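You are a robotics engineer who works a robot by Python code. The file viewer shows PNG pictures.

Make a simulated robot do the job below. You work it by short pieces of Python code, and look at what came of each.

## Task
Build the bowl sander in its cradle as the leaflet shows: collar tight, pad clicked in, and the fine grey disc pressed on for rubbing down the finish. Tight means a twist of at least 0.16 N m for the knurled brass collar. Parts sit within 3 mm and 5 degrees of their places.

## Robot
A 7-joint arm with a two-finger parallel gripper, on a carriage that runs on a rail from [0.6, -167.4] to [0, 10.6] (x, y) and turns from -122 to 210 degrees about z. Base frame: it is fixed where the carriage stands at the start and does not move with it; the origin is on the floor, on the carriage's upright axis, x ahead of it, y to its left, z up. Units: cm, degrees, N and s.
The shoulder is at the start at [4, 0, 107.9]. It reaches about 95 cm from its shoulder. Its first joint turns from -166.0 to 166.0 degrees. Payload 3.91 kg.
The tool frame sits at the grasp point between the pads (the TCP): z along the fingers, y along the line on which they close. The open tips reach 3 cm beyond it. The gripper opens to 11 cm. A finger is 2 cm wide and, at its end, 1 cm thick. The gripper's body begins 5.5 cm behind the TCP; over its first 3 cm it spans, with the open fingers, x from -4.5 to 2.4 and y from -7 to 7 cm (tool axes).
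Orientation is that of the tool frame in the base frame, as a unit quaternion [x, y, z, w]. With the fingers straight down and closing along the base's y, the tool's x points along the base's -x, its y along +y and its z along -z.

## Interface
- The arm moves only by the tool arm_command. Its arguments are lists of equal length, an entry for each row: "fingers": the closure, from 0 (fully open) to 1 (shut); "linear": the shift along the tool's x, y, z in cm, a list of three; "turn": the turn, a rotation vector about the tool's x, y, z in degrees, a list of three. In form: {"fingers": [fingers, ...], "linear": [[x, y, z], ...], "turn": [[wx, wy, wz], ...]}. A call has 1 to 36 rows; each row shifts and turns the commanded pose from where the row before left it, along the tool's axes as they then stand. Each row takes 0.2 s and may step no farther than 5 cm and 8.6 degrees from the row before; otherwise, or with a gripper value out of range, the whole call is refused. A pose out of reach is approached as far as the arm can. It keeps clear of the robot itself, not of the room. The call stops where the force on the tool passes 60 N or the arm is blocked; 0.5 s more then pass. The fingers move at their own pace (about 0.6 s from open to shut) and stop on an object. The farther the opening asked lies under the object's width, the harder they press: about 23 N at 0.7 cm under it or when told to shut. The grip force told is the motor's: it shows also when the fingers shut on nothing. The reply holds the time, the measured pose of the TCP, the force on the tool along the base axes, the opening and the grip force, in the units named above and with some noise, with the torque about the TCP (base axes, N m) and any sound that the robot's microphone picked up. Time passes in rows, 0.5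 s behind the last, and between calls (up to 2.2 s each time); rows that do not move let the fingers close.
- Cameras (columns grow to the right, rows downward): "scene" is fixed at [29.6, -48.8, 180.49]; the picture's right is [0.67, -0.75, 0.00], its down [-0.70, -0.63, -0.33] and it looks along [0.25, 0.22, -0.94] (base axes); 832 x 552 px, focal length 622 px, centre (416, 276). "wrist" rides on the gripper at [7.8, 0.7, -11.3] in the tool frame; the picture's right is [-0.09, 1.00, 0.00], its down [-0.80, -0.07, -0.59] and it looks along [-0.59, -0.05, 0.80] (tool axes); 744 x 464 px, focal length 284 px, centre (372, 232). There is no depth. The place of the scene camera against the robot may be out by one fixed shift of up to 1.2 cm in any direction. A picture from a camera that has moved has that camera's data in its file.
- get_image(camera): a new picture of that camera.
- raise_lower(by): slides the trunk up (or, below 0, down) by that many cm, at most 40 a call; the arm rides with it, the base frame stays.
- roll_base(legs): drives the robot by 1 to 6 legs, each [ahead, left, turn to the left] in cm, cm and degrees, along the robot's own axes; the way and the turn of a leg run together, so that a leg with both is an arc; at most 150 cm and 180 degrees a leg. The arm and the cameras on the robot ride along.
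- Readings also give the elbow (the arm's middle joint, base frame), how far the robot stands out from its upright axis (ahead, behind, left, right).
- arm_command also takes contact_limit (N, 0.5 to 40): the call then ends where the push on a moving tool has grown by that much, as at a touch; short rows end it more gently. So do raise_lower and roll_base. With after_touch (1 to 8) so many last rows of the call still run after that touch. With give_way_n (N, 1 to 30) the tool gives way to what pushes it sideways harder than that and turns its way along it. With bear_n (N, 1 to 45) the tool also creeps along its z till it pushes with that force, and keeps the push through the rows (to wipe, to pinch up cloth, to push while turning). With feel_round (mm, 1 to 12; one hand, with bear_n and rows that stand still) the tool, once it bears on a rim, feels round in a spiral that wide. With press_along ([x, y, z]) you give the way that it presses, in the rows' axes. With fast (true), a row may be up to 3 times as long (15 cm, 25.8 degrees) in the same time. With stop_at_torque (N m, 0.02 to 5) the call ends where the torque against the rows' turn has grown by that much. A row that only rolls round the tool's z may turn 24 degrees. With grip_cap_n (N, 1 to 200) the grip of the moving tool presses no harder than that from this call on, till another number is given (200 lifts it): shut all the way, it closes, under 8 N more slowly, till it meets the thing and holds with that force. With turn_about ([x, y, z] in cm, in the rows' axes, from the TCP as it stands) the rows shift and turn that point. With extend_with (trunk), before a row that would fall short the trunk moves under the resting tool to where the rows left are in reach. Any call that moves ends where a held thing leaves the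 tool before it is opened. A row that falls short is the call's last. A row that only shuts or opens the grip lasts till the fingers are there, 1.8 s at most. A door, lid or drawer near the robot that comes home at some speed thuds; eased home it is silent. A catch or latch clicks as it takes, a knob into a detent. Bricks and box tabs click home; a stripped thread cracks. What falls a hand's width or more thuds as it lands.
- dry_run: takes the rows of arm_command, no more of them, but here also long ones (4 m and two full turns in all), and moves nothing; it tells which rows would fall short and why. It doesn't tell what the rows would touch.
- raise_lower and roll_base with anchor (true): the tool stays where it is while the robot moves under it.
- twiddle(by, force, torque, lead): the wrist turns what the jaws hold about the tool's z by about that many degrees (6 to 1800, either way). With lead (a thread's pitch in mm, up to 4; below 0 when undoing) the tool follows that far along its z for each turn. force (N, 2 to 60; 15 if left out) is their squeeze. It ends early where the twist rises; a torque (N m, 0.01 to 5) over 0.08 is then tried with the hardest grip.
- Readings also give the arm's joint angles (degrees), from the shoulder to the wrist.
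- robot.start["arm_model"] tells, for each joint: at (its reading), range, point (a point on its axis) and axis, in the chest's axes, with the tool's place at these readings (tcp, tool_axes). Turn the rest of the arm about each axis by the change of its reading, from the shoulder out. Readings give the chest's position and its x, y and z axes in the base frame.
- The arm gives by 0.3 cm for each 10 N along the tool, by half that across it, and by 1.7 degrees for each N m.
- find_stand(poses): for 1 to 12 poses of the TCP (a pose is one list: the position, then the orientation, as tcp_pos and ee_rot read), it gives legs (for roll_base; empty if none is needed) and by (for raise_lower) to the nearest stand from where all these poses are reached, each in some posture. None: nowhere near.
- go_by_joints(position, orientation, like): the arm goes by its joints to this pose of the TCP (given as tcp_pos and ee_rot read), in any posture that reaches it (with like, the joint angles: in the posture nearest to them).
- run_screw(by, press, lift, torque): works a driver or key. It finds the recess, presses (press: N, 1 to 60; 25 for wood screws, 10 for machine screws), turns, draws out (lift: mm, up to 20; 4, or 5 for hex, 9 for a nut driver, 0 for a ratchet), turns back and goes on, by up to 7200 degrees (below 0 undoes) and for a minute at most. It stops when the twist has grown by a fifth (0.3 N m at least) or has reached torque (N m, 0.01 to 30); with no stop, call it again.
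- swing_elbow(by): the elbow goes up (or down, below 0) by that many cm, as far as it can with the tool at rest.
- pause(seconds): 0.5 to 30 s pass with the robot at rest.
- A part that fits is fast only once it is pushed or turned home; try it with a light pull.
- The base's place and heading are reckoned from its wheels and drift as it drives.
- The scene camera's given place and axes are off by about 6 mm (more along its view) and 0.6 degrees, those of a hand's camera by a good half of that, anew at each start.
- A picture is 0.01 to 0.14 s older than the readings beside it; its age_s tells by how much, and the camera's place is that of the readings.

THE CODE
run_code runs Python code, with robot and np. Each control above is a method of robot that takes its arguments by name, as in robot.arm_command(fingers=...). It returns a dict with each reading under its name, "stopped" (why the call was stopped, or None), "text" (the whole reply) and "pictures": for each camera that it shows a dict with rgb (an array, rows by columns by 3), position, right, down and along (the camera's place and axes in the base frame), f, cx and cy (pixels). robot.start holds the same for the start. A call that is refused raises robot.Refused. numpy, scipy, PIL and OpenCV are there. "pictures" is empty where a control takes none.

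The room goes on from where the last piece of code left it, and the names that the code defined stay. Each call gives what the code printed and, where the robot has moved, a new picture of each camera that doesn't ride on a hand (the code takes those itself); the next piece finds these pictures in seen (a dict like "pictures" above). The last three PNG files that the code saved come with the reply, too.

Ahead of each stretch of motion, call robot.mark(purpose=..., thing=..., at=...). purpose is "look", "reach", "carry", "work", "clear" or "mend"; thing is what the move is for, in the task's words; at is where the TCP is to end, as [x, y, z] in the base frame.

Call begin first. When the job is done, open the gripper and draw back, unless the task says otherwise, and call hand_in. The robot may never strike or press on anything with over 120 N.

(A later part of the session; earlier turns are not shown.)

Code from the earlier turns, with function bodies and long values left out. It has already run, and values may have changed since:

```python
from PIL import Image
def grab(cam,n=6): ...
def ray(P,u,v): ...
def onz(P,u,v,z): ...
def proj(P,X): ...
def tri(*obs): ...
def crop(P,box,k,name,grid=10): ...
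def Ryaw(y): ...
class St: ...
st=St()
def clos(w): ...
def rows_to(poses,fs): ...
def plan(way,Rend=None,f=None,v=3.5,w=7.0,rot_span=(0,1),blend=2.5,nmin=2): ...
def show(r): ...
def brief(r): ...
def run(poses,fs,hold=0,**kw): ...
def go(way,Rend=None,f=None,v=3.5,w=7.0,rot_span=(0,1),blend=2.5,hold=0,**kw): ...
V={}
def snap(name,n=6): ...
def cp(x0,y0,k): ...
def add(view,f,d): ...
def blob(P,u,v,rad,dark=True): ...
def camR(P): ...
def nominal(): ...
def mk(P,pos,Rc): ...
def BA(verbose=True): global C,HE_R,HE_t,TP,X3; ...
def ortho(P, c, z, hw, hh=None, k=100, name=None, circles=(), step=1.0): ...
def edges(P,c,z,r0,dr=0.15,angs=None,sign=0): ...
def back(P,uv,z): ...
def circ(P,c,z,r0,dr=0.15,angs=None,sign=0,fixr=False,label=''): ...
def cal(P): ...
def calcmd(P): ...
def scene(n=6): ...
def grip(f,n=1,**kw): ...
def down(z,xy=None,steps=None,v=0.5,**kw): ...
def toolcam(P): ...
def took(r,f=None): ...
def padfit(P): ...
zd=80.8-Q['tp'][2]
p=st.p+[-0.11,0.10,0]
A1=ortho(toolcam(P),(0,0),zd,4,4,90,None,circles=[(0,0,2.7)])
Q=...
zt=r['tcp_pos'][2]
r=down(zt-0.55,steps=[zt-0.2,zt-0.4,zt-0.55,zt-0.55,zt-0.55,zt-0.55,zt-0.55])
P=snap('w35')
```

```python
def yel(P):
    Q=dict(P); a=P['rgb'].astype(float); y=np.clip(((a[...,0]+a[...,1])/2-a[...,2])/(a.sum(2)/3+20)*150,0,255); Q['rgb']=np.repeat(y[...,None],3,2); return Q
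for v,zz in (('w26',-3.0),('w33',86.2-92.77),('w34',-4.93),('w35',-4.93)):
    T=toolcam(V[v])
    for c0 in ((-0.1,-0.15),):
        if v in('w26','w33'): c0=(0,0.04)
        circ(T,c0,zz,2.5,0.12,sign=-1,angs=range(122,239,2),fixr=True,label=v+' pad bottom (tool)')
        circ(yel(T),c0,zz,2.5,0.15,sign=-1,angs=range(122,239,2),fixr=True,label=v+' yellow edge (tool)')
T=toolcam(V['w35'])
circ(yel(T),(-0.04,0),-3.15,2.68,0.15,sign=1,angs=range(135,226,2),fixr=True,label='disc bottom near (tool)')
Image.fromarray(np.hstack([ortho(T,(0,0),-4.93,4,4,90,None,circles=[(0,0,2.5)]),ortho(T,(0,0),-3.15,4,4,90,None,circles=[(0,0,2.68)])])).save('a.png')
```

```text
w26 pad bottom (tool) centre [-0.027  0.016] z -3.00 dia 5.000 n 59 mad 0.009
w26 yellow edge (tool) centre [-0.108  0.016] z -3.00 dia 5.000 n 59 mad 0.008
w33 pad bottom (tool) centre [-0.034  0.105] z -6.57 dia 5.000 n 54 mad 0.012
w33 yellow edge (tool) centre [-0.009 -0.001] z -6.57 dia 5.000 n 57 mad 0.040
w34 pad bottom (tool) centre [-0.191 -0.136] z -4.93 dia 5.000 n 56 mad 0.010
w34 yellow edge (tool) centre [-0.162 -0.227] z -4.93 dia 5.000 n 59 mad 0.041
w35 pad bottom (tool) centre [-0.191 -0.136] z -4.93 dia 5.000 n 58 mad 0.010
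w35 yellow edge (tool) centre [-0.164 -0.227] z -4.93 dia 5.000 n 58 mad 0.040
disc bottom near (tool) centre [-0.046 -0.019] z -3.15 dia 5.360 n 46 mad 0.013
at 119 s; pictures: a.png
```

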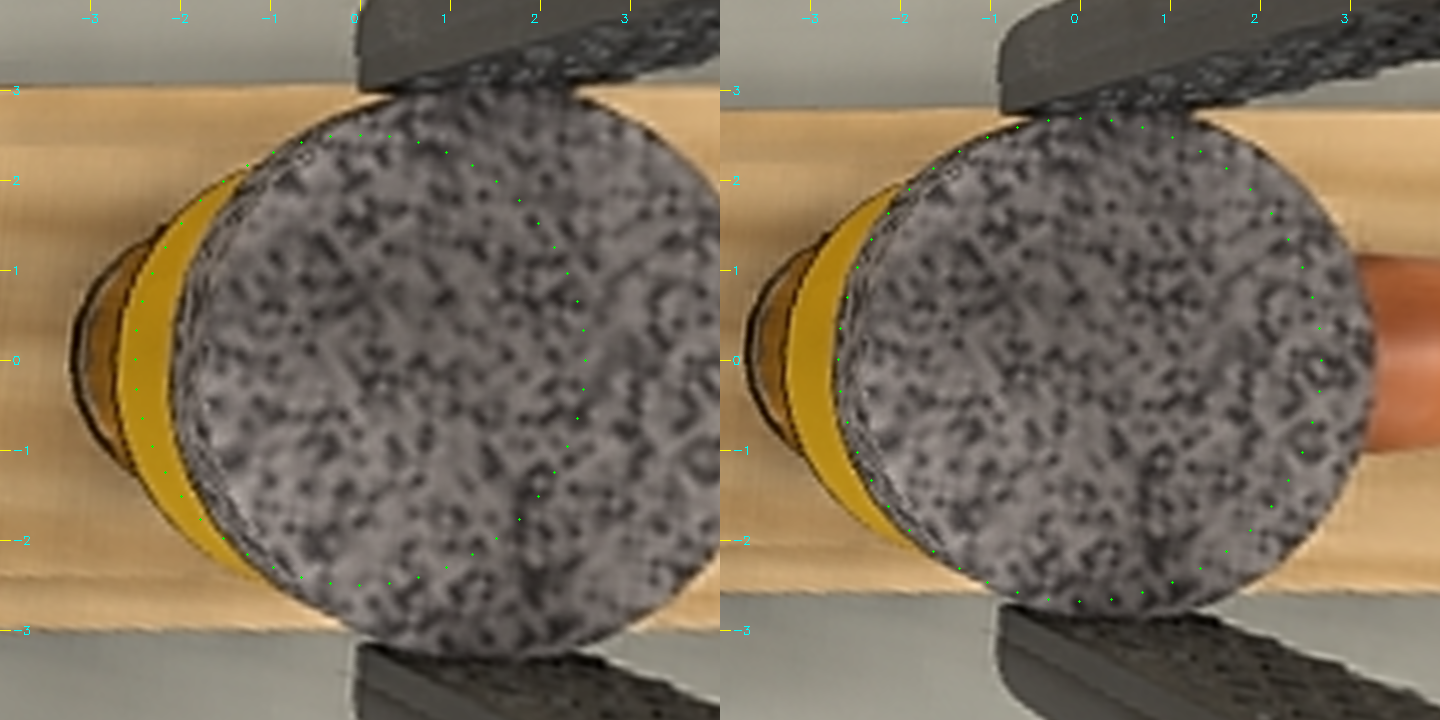

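```python
robot.mark(purpose='work',thing='check the fine grey disc with a light pull',at=[47.7,-22.3,zt+0.3])
r=down(zt+0.3,steps=[zt-0.25,zt,zt+0.12,zt+0.22,zt+0.3,zt+0.3,zt+0.3,zt+0.3])
P=snap('w36')
Image.fromarray(np.hstack([crop(V[v],(305,115,440,250),6,None) for v in ('w35','w36')])).save('a.png')
T=toolcam(P); circ(T,(-0.15,-0.12),-4.93,2.5,0.12,sign=-1,angs=range(122,239,2),fixr=True,label='pad bottom (tool)')
```

```text
clock: 120.5 | tcp_pos: [47.68, -22.52, 91.54] | contact_force: [0.0, 0.0, -0.7] | mean force: [0.22, -0.24, -0.17] | wrist_torque: [0.0, -0.05, 0.01] | grip_width: 5.19 | grip_force: 23.2 | joint angles: [6.9, 35.2, -25.7, 108.8, 22.3, 40.8, 44.3] | joints allow a turn about the tool's z of: [160.0, -280.0] | chest position: [0.16, 0.02, 107.83] | ypr [-89.92  -0.08  -0.08] | cmd [ 47.73 -22.31  91.43]
pad bottom (tool) centre [-0.267 -0.078] z -4.93 dia 5.000 n 54 mad 0.013
at 121 s; pictures: scene, w.png, a.png
```

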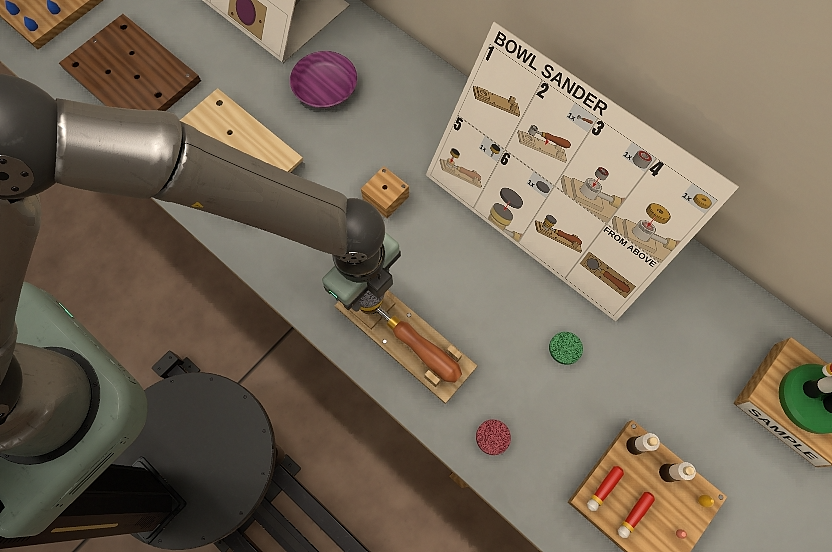

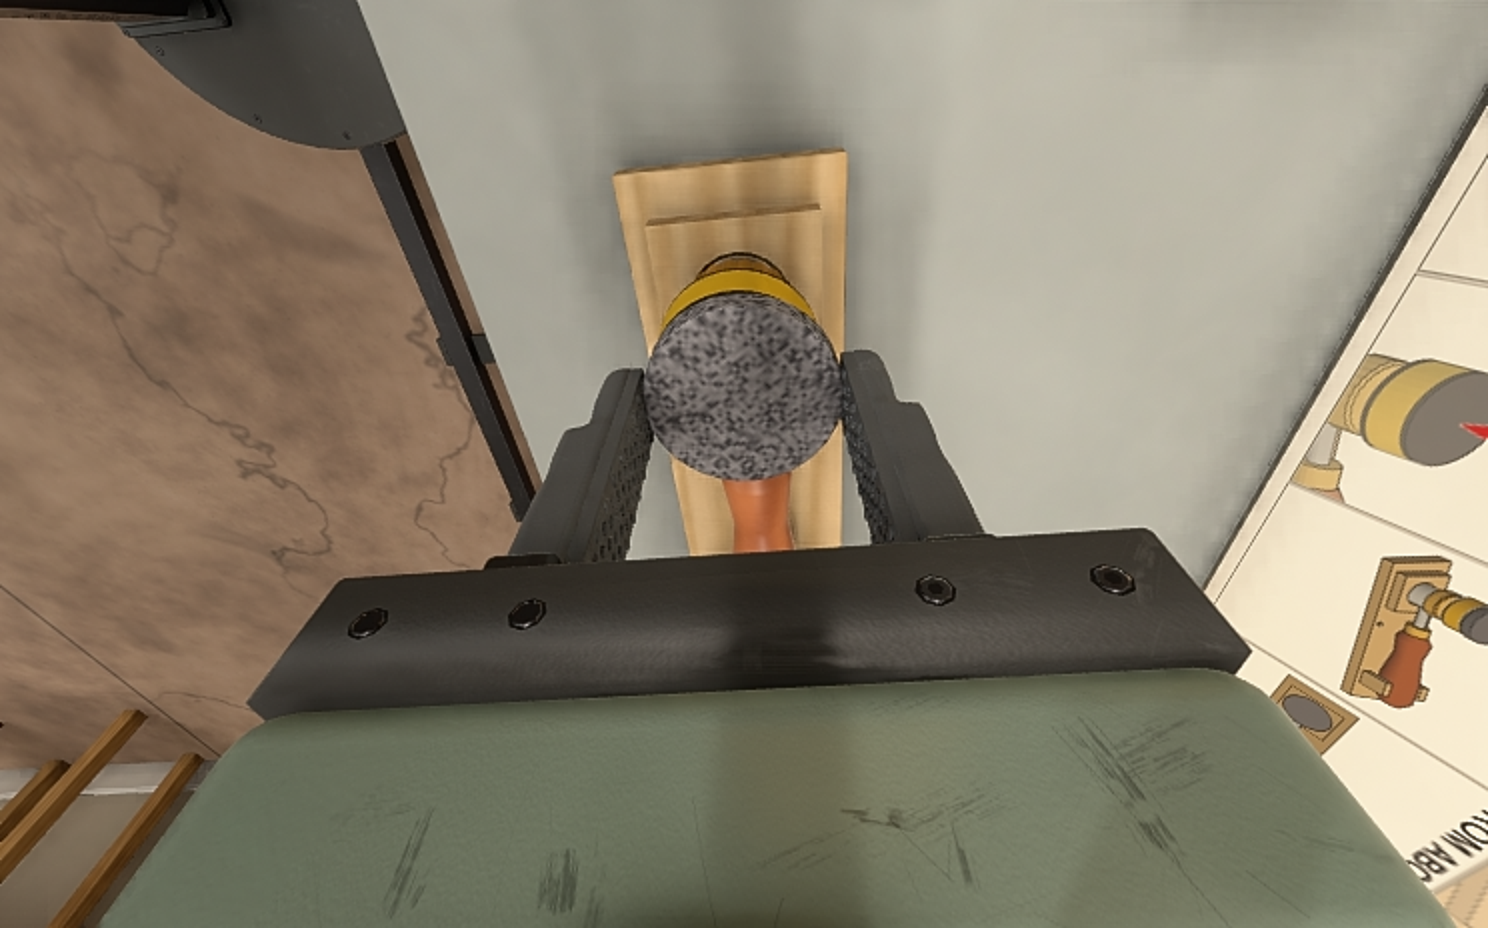

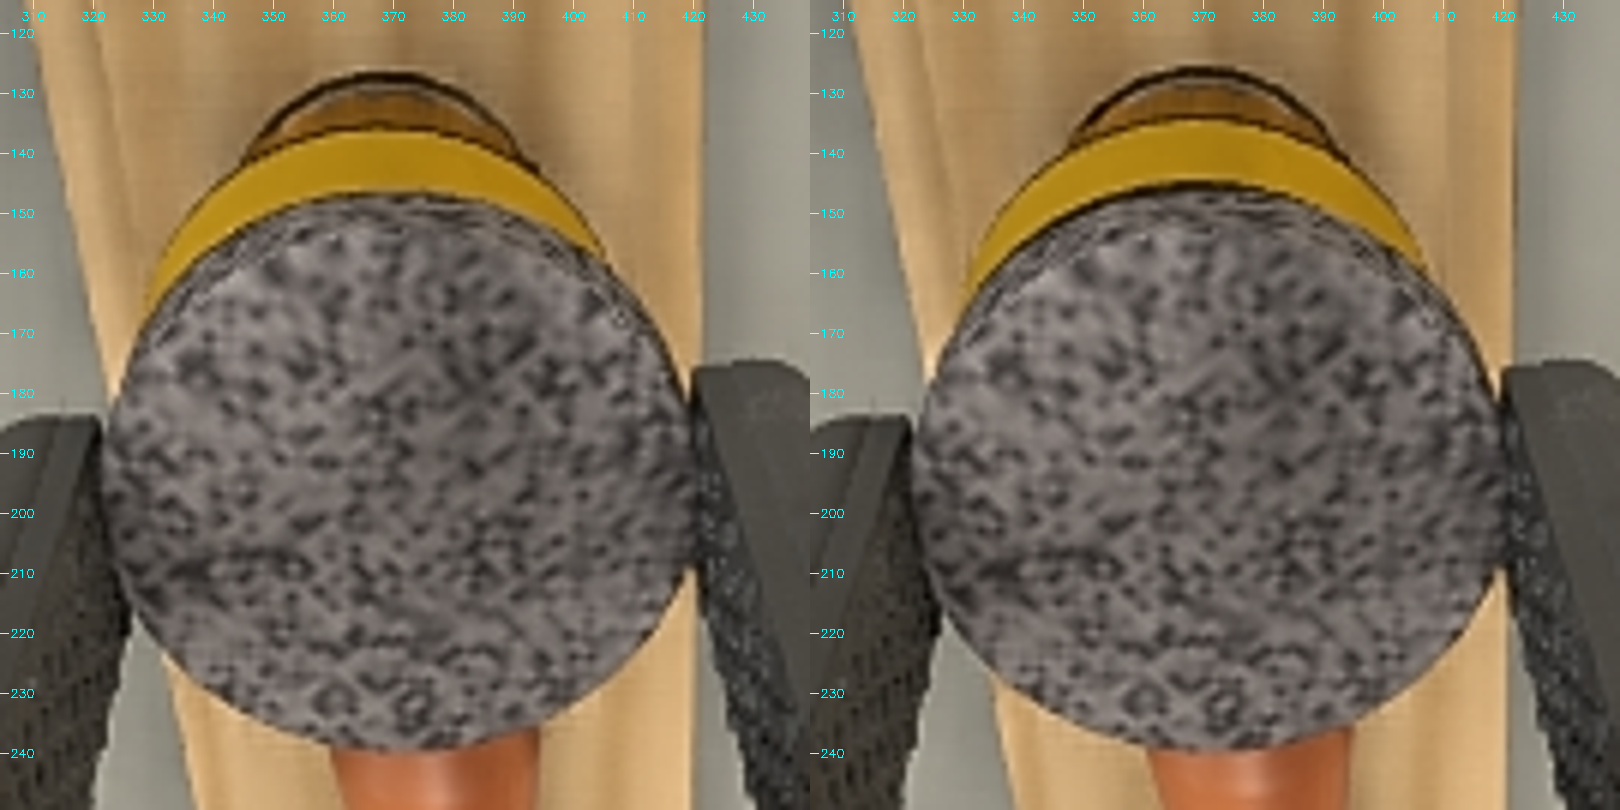

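```python
robot.mark(purpose='work',thing='press the fine grey disc on again',at=[47.62,-22.22,zt])
xy=np.array([47.62,-22.21])
poses=[(np.r_[st.p[:2]*(1-u)+xy*u,z],st.R) for u,z in ((0.2,91.8),(0.6,92.3),(1,92.6),(1,92.6),(1,92.3),(1,91.9),(1,91.6),(1,91.4),(1,91.4))]
r=run(poses,[1.0]*len(poses))
P=snap('w37'); T=toolcam(P); Q=cal(P); print(Q['tp'])
def padoff(v):
    P=V[v];T=toolcam(P); gap=cal(P)['tp'][2]-cal(V['w35'])['tp'][2]
    x=circ(T,(-0.1,-0.05),-4.82-gap,2.5,0.13,sign=-1,angs=range(122,239,2),fixr=True,label=v+' gap %.2f'%gap)
    print('   pad minus disc, base x,y:',round(x[1]-0.012,3),round(-(x[0]+0.07+0.04),3))
for v in ('w35','w36','w37'): padoff(v)
Image.fromarray(np.hstack([crop(V[v],(305,115,440,250),6,None) for v in ('w36','w37')])).save('a.png')
```

```text
clock: 122.4 | tcp_pos: [47.54, -22.23, 91.47] | contact_force: [0.4, -0.2, 0.0] | wrist_torque: [0.0, 0.02, 0.01] | grip_width: 5.19 | grip_force: 23.2 | joint angles: [6.8, 35.0, -25.6, 109.3, 22.4, 40.6, 44.3] | joints allow a turn about the tool's z of: [160.0, -290.0] | chest position: [0.16, 0.02, 107.83] | ypr [-89.92  -0.08  -0.08] | cmd [ 47.62 -22.21  91.4 ]
[ 47.614 -22.207  91.46 ]
w35 gap 0.00 centre [-0.225 -0.126] z -4.82 dia 5.000 n 59 mad 0.012
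   pad minus disc, base x,y: -0.138 0.115
w36 gap 0.38 centre [-0.185 -0.088] z -5.20 dia 5.000 n 57 mad 0.012
   pad minus disc, base x,y: -0.1 0.075
w37 gap 0.29 centre [0.    0.058] z -5.11 dia 5.000 n 55 mad 0.010
   pad minus disc, base x,y: 0.046 -0.11
at 122 s; pictures: scene, w.png, a.png
```

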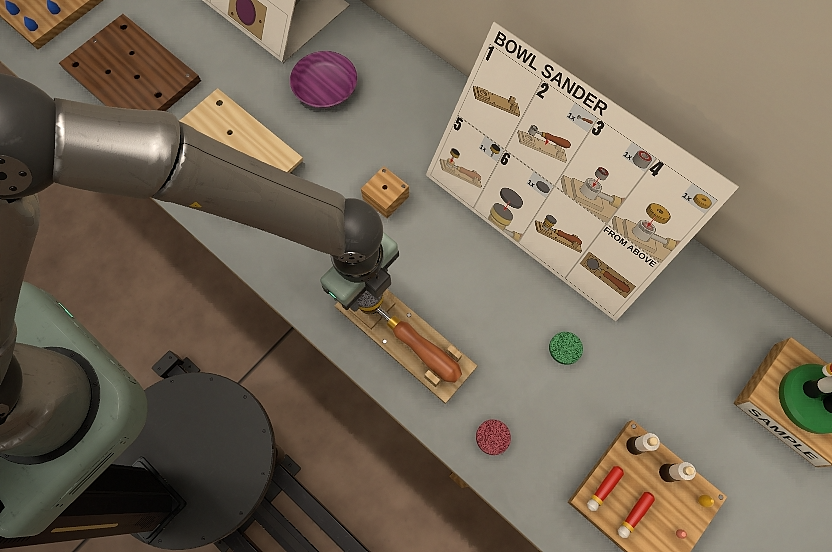

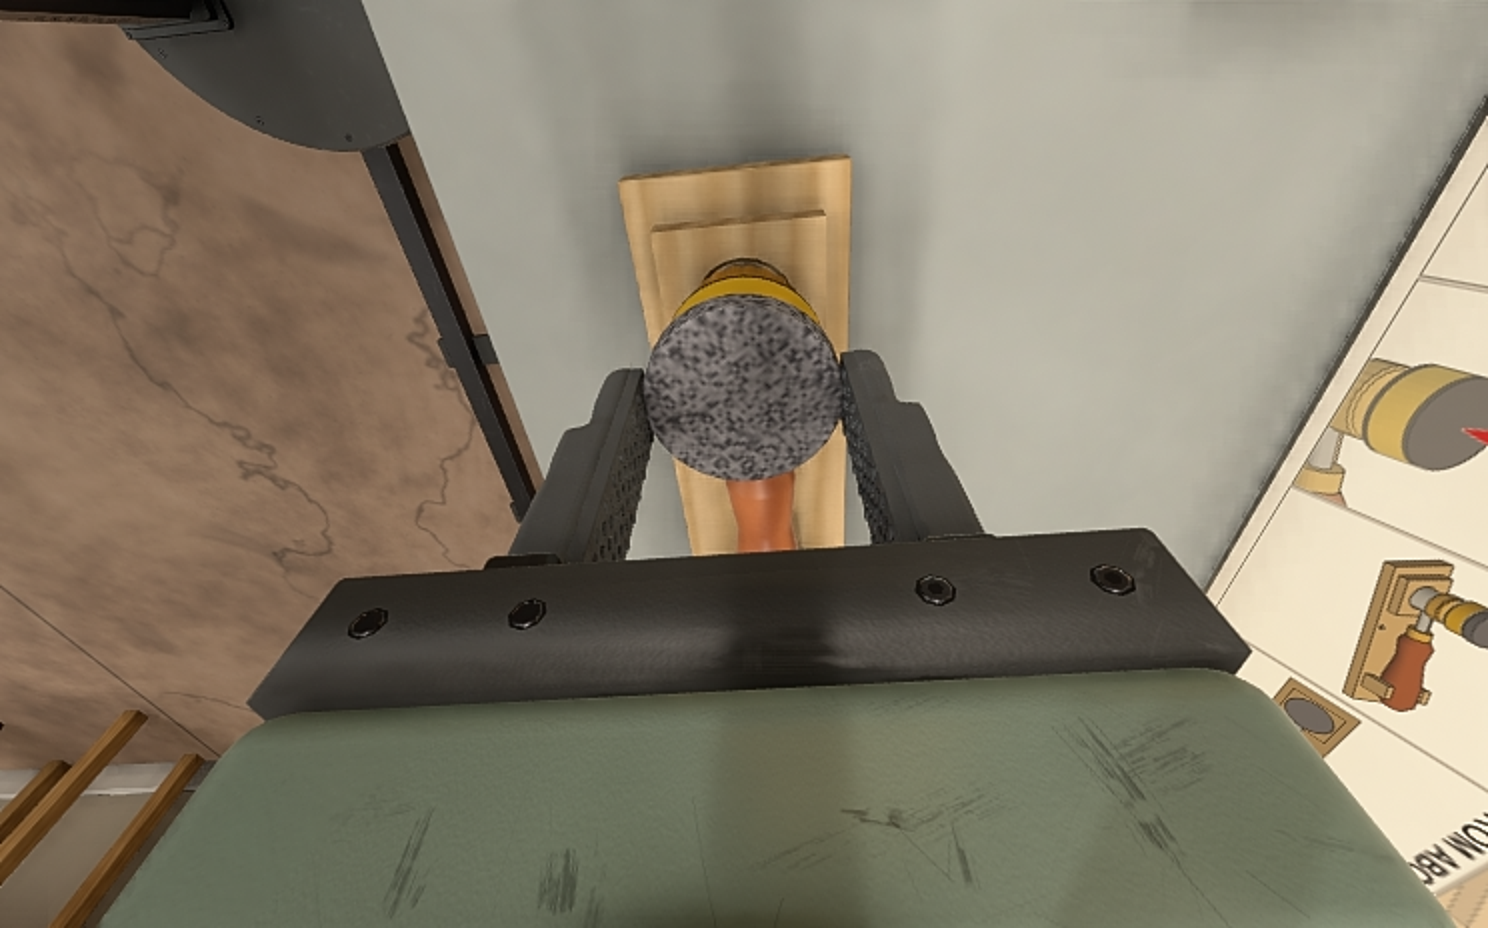

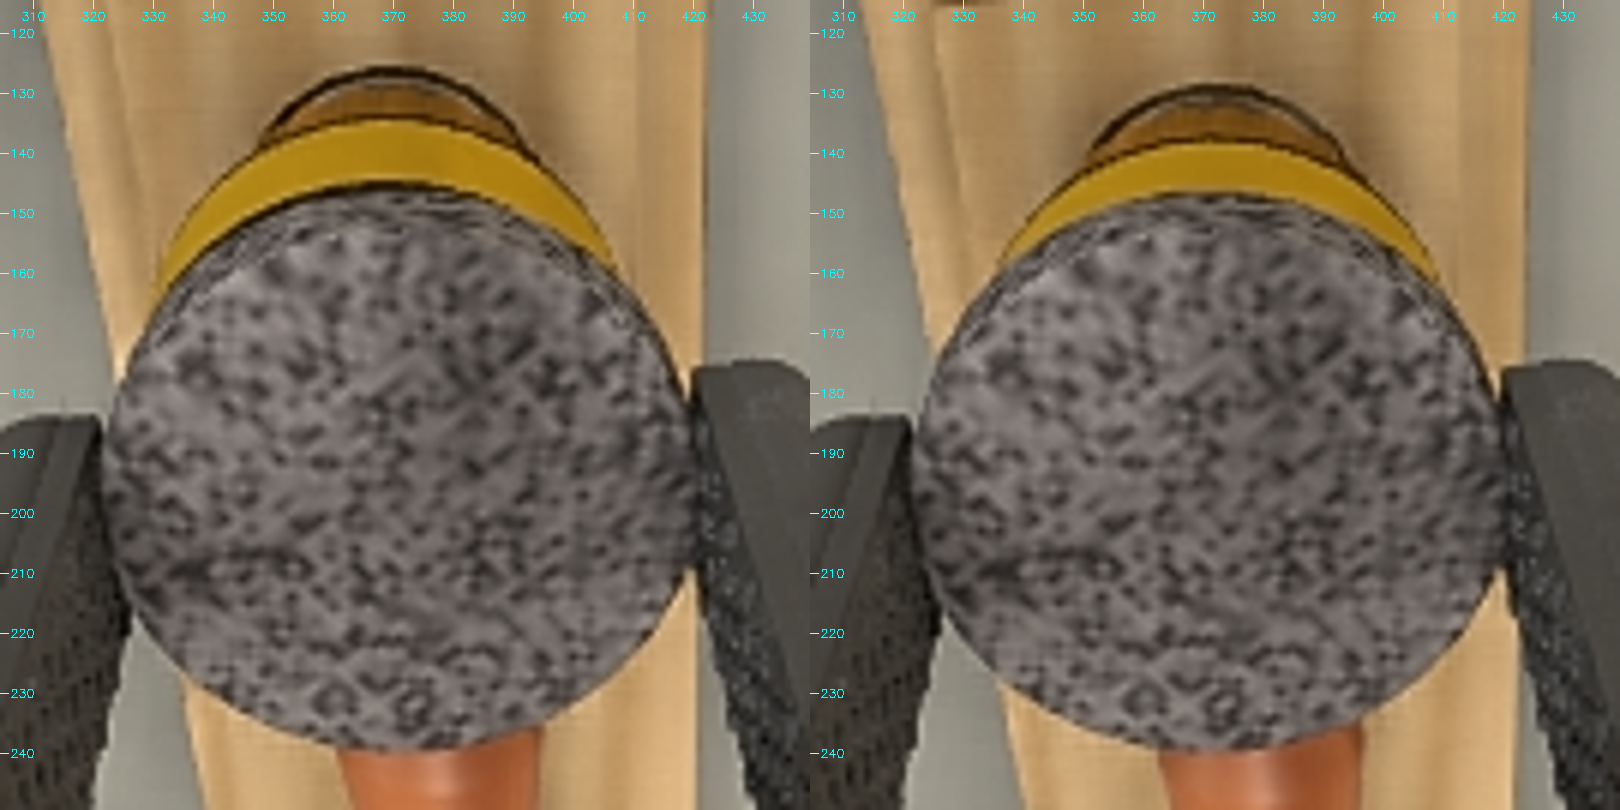

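```python
r=down(zt-0.85,(47.645,-22.27),steps=[91.32,91.22,91.1,90.95,90.75,90.5,zt-0.85,zt-0.85,zt-0.85,zt-0.85,zt-0.85,zt-0.85])
P=snap('w38'); padoff('w38'); T=toolcam(P)
circ(T,(0,0),zd,2.68,0.12,sign=1,angs=range(-70,71,3),label=' disc far (tool)')
Image.fromarray(np.hstack([crop(V[v],(305,115,440,250),6,None) for v in ('w37','w38')])).save('a.png')
```

```text
clock: 124.9 | tcp_pos: [47.59, -22.25, 91.16] | contact_force: [-2.9, -0.6, 19.6] | mean force: [-2.13, -0.95, 19.49] | wrist_torque: [0.02, 0.15, 0.05] | grip_width: 5.19 | grip_force: 23.0 | joint angles: [7.1, 35.6, -25.5, 108.9, 22.5, 40.4, 44.2] | joints allow a turn about the tool's z of: [160.0, -280.0] | chest position: [-0.04, 0.02, 107.81] | ypr [-89.92  -0.    -0.16] | cmd [ 47.64 -22.27  90.28]
w38 gap 0.02 centre [-0.257  0.013] z -4.84 dia 5.000 n 55 mad 0.010
   pad minus disc, base x,y: 0.001 0.147
 disc far (tool) centre [-0.048  0.001] z -2.31 dia 5.378 n 43 mad 0.005
at 125 s; pictures: scene, w.png, a.png
```

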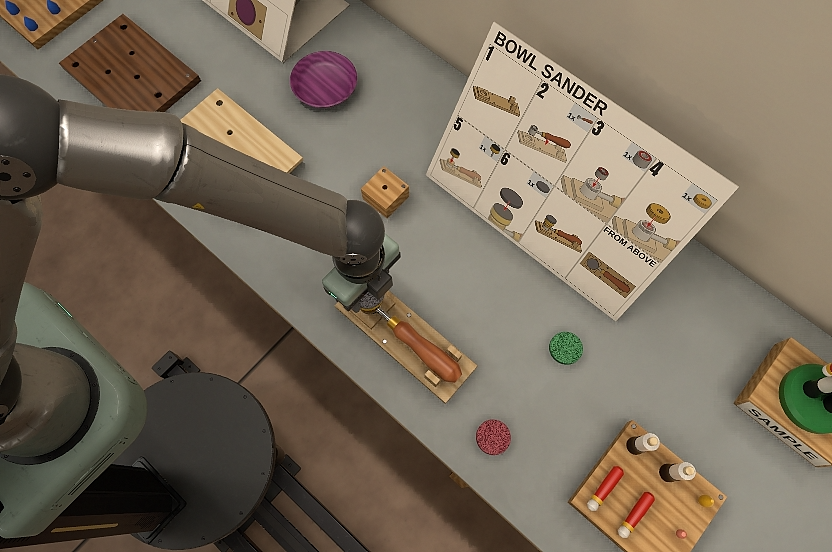

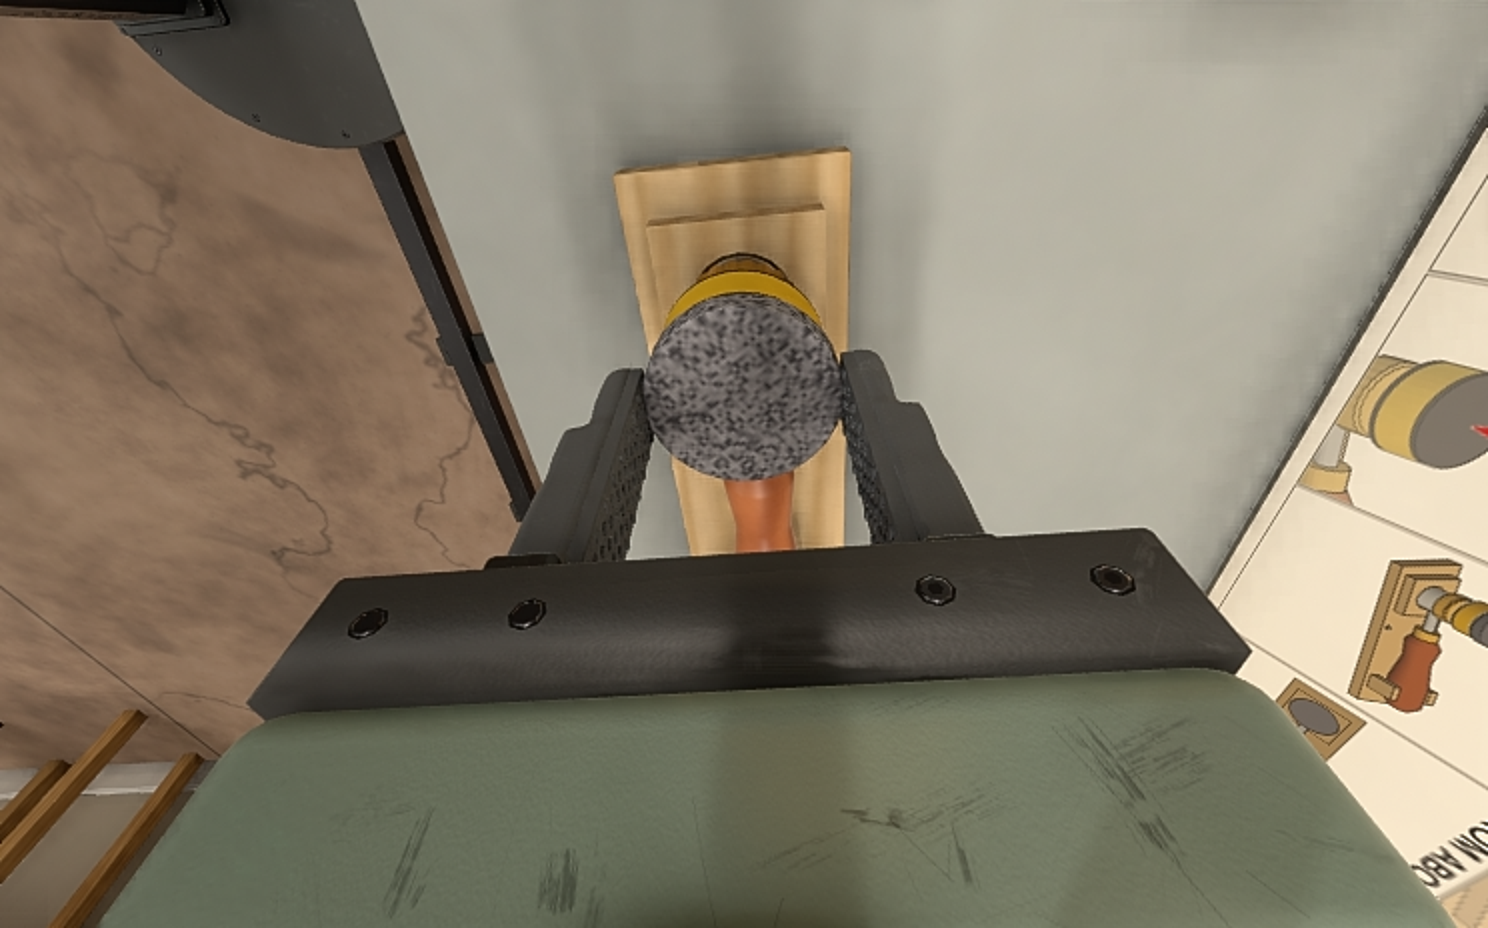

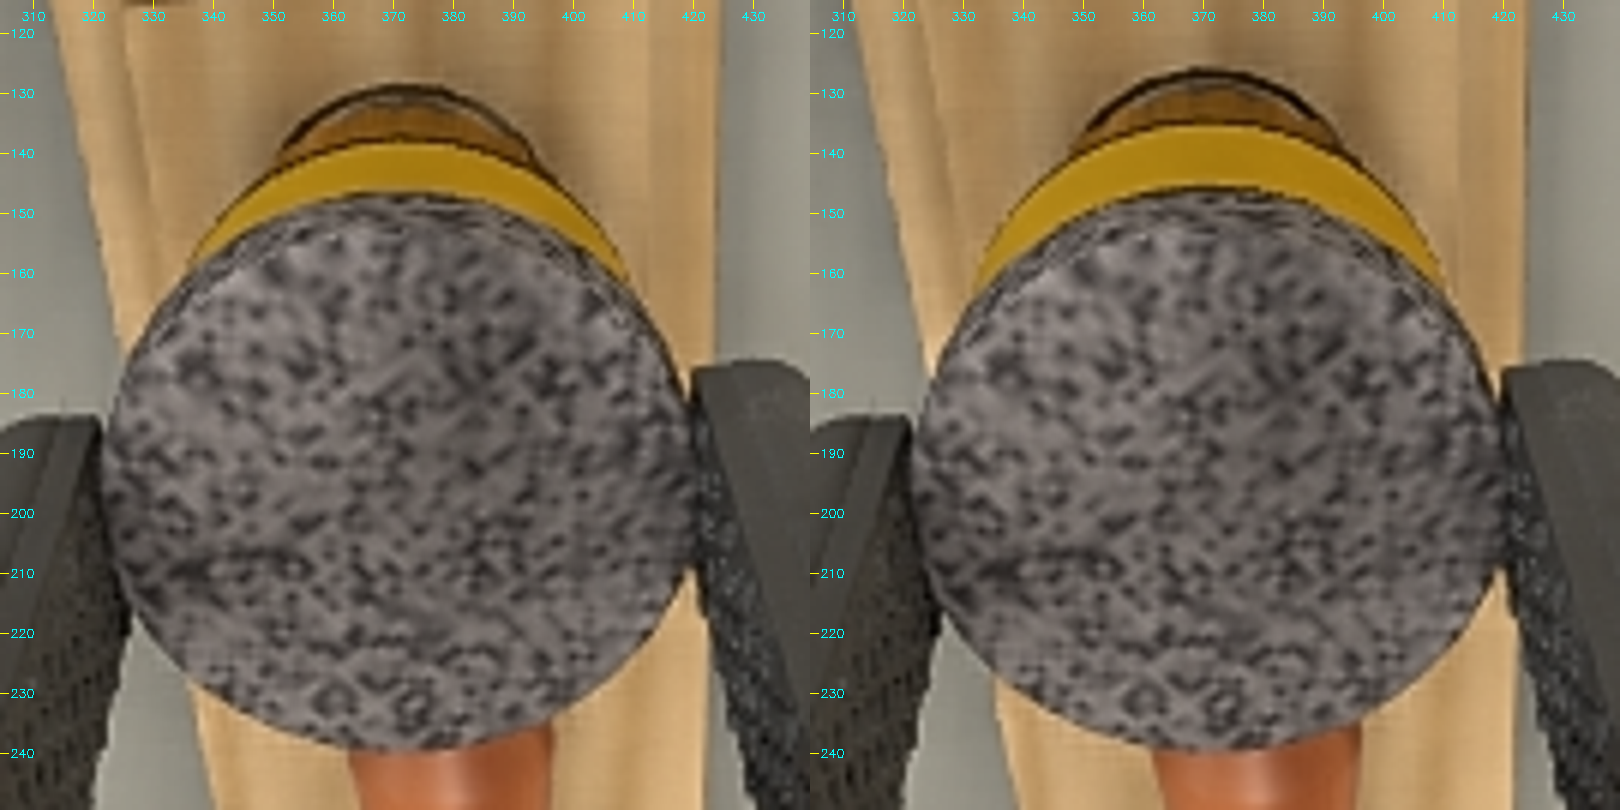

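```python
robot.mark(purpose='work',thing='check the fine grey disc with a light pull',at=[47.64,-22.27,91.25])
r=down(91.05,steps=[90.6,90.9,91.05,91.05,91.05,91.05,91.05])
for i,z in enumerate((91.11,91.17,91.23,91.29)):
    if r['mean force'][2]<-1.2: break
    r=down(z,steps=[z]*5)
    P=snap('p%d'%i,3); padoff('p%d'%i)
Image.fromarray(np.hstack([crop(P_,(305,115,440,250),6,None) for P_ in (V['w38'],P)])).save('a.png')
```

```text
clock: 126.4 | tcp_pos: [47.56, -22.25, 91.16] | contact_force: [1.7, -1.3, 4.4] | mean force: [0.91, -1.35, 3.98] | wrist_torque: [0.01, -0.03, 0.01] | grip_width: 5.19 | grip_force: 22.7 | joint angles: [7.2, 35.4, -25.4, 109.1, 22.5, 40.2, 44.0] | joints allow a turn about the tool's z of: [160.0, -280.0] | chest position: [-0.06, 0.05, 107.72] | ypr [-89.92  -0.16  -0.16] | cmd [ 47.64 -22.27  91.05]
clock: 127.5 | tcp_pos: [47.54, -22.25, 91.17] | contact_force: [1.2, -1.2, 2.6] | mean force: [1.46, -1.94, 2.28] | wrist_torque: [-0.01, -0.08, 0.01] | grip_width: 5.19 | grip_force: 22.4 | joint angles: [7.2, 35.3, -25.4, 109.2, 22.5, 40.1, 44.0] | joints allow a turn about the tool's z of: [160.0, -280.0] | chest position: [-0.04, 0.04, 107.72] | ypr [-89.92  -0.16  -0.16] | cmd [ 47.64 -22.27  91.11]
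p0 gap 0.02 centre [-0.257  0.017] z -4.84 dia 5.000 n 55 mad 0.009
   pad minus disc, base x,y: 0.005 0.147
clock: 128.6 | tcp_pos: [47.47, -22.38, 91.33] | contact_force: [0.0, -0.6, 0.6] | mean force: [-0.06, 0.2, 0.27] | wrist_torque: [0.04, -0.03, -0.02] | grip_width: 5.19 | grip_force: 22.9 | joint angles: [7.1, 35.3, -25.5, 109.3, 22.5, 40.3, 44.1] | joints allow a turn about the tool's z of: [160.0, -280.0] | chest position: [-0.05, 0.05, 107.72] | ypr [-89.92  -0.    -0.16] | cmd [ 47.64 -22.27  91.17]
p1 gap 0.10 centre [-0.112  0.125] z -4.92 dia 5.000 n 55 mad 0.010
   pad minus disc, base x,y: 0.113 0.002
clock: 129.7 | tcp_pos: [47.47, -22.38, 91.33] | contact_force: [0.2, -0.6, -1.0] | mean force: [0.03, -0.11, -0.07] | wrist_torque: [-0.04, -0.02, 0.01] | grip_width: 5.19 | grip_force: 23.3 | joint angles: [7.1, 35.3, -25.5, 109.3, 22.5, 40.3, 44.1] | joints allow a turn about the tool's z of: [160.0, -280.0] | chest position: [-0.04, 0.05, 107.72] | ypr [-89.92  -0.    -0.16] | cmd [ 47.64 -22.27  91.23]
p2 gap 0.10 centre [-0.115  0.12 ] z -4.92 dia 5.000 n 55 mad 0.009
   pad minus disc, base x,y: 0.108 0.005
clock: 130.8 | tcp_pos: [47.49, -22.35, 91.17] | contact_force: [0.3, -0.7, -0.7] | mean force: [0.01, 0.13, 0.01] | wrist_torque: [0.01, -0.01, 0.02] | grip_width: 5.19 | grip_force: 22.8 | joint angles: [7.0, 35.2, -25.5, 109.3, 22.4, 40.4, 44.2] | joints allow a turn about the tool's z of: [160.0, -280.0] | chest position: [-0.04, 0.05, 107.72] | ypr [-89.92  -0.    -0.16] | cmd [ 47.64 -22.27  91.29]
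p3 gap 0.03 centre [-0.172  0.122] z -4.85 dia 5.000 n 56 mad 0.012
   pad minus disc, base x,y: 0.11 0.062
at 131 s; pictures: scene, w.png, a.png
```

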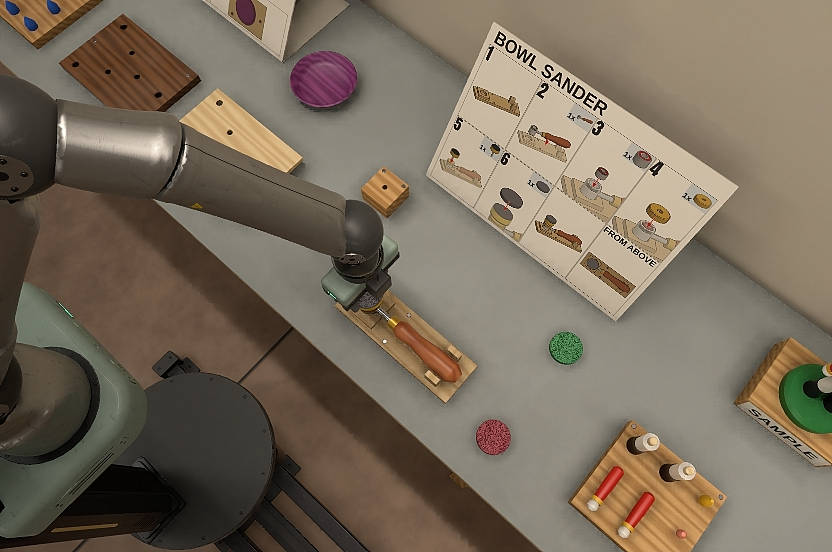

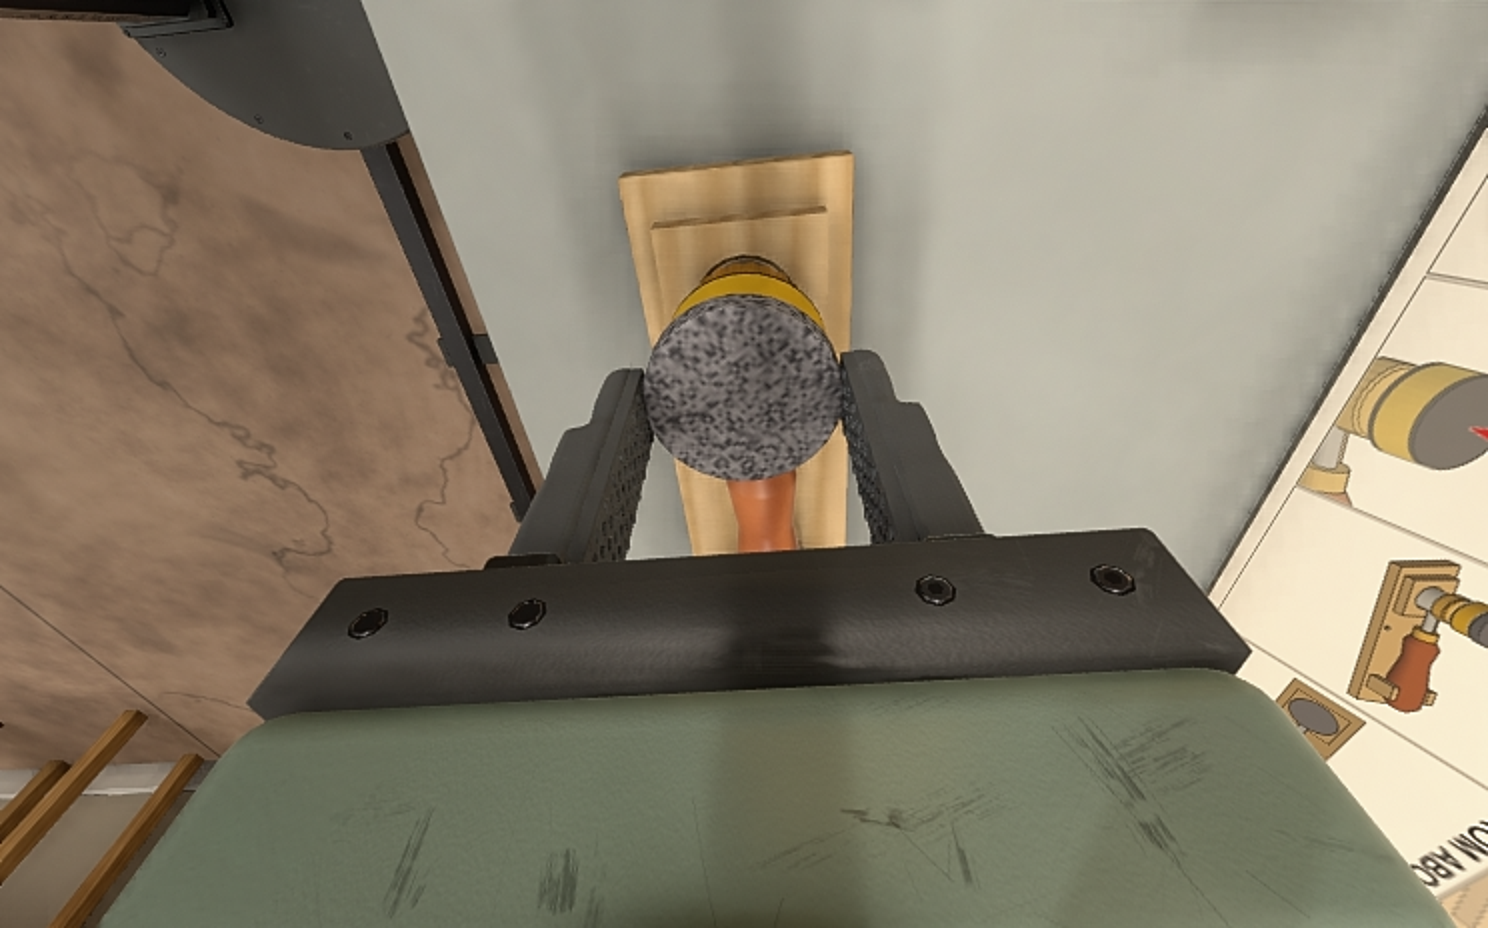

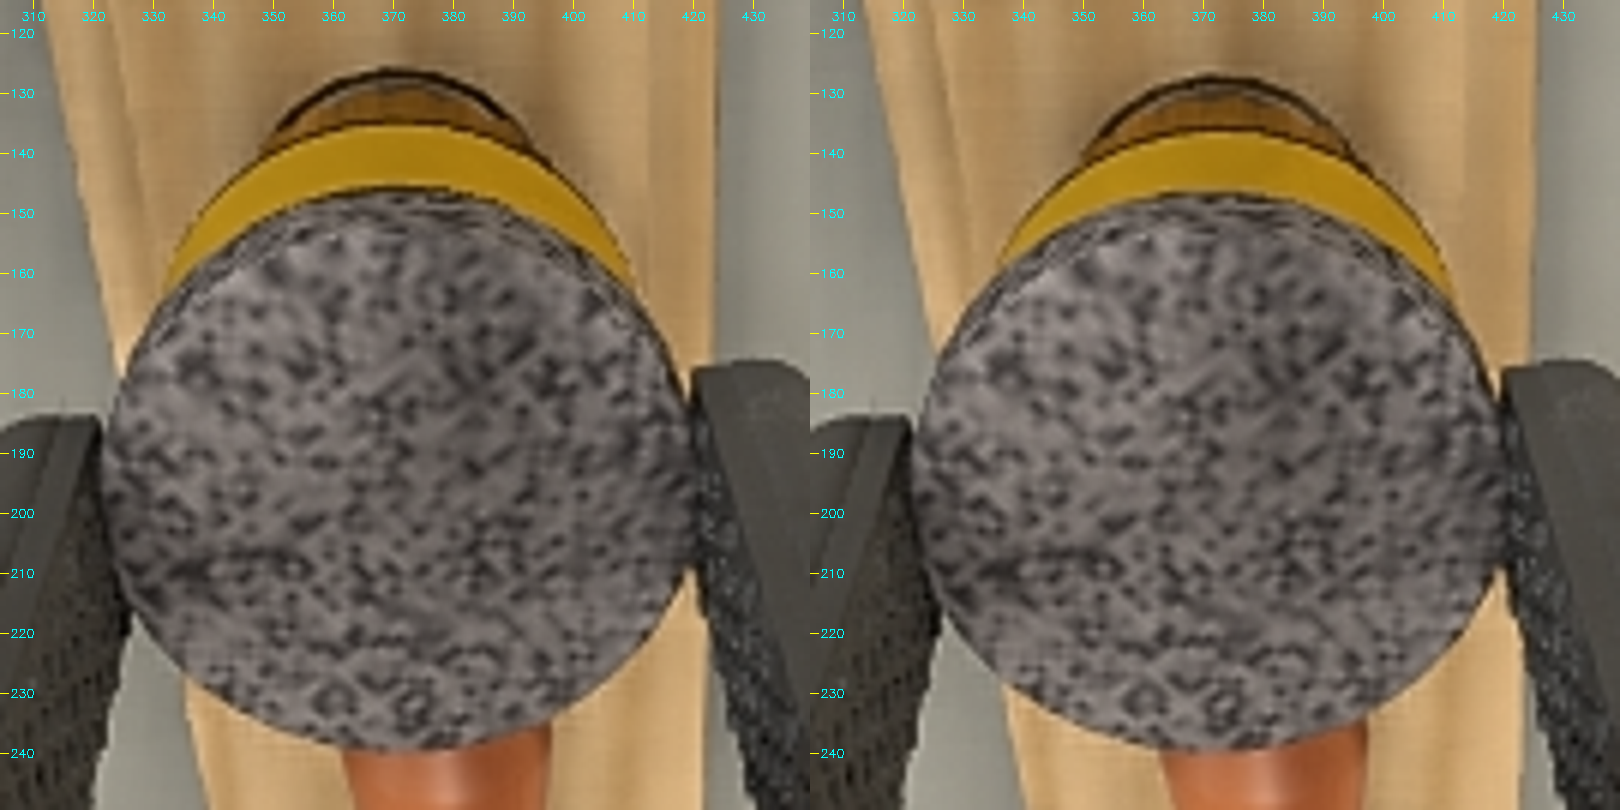

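```python
robot.mark(purpose='work',thing='press the fine grey disc on again, centred',at=[47.7,-22.28,zt])
def relpose(P):
    # gap and offset from the cradle's block edges and the pad's lower rim, in the tool frame
    T=toolcam(P); return T
xy=np.array([47.71,-22.27])
poses=[(np.r_[st.p[:2]*(1-u)+xy*u,z],st.R) for u,z in ((0.3,91.7),(0.7,92.3),(1,92.8),(1,92.8),(1,92.4),(1,92.0),(1,91.75),(1,91.65),(1,91.65),(1,91.65),(1,91.65))]
r=run(poses,[1.0]*len(poses))
P=snap('w39'); padoff('w39')
T=toolcam(P)
Image.fromarray(np.hstack([crop(V[v],(305,115,440,250),6,None) for v in ('p3','w39')])).save('a.png')
crop(V['w19'],(15,235,115,305),12,'b.png')
```

```text
clock: 133.1 | tcp_pos: [47.6, -22.31, 91.76] | contact_force: [-0.3, -0.1, -0.3] | mean force: [-0.22, -0.03, 0.33] | wrist_torque: [0.03, 0.02, 0.0] | grip_width: 5.19 | grip_force: 23.0 | joint angles: [6.8, 34.9, -25.8, 108.9, 22.1, 41.1, 44.5] | joints allow a turn about the tool's z of: [160.0, -280.0] | chest position: [-0.04, 0.05, 107.72] | ypr [-89.92  -0.    -0.16] | cmd [ 47.71 -22.27  91.65]
w39 gap 0.53 centre [-0.183 -0.033] z -5.35 dia 5.000 n 56 mad 0.013
   pad minus disc, base x,y: -0.045 0.073
at 133 s; pictures: scene, w.png, a.png, b.png
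```

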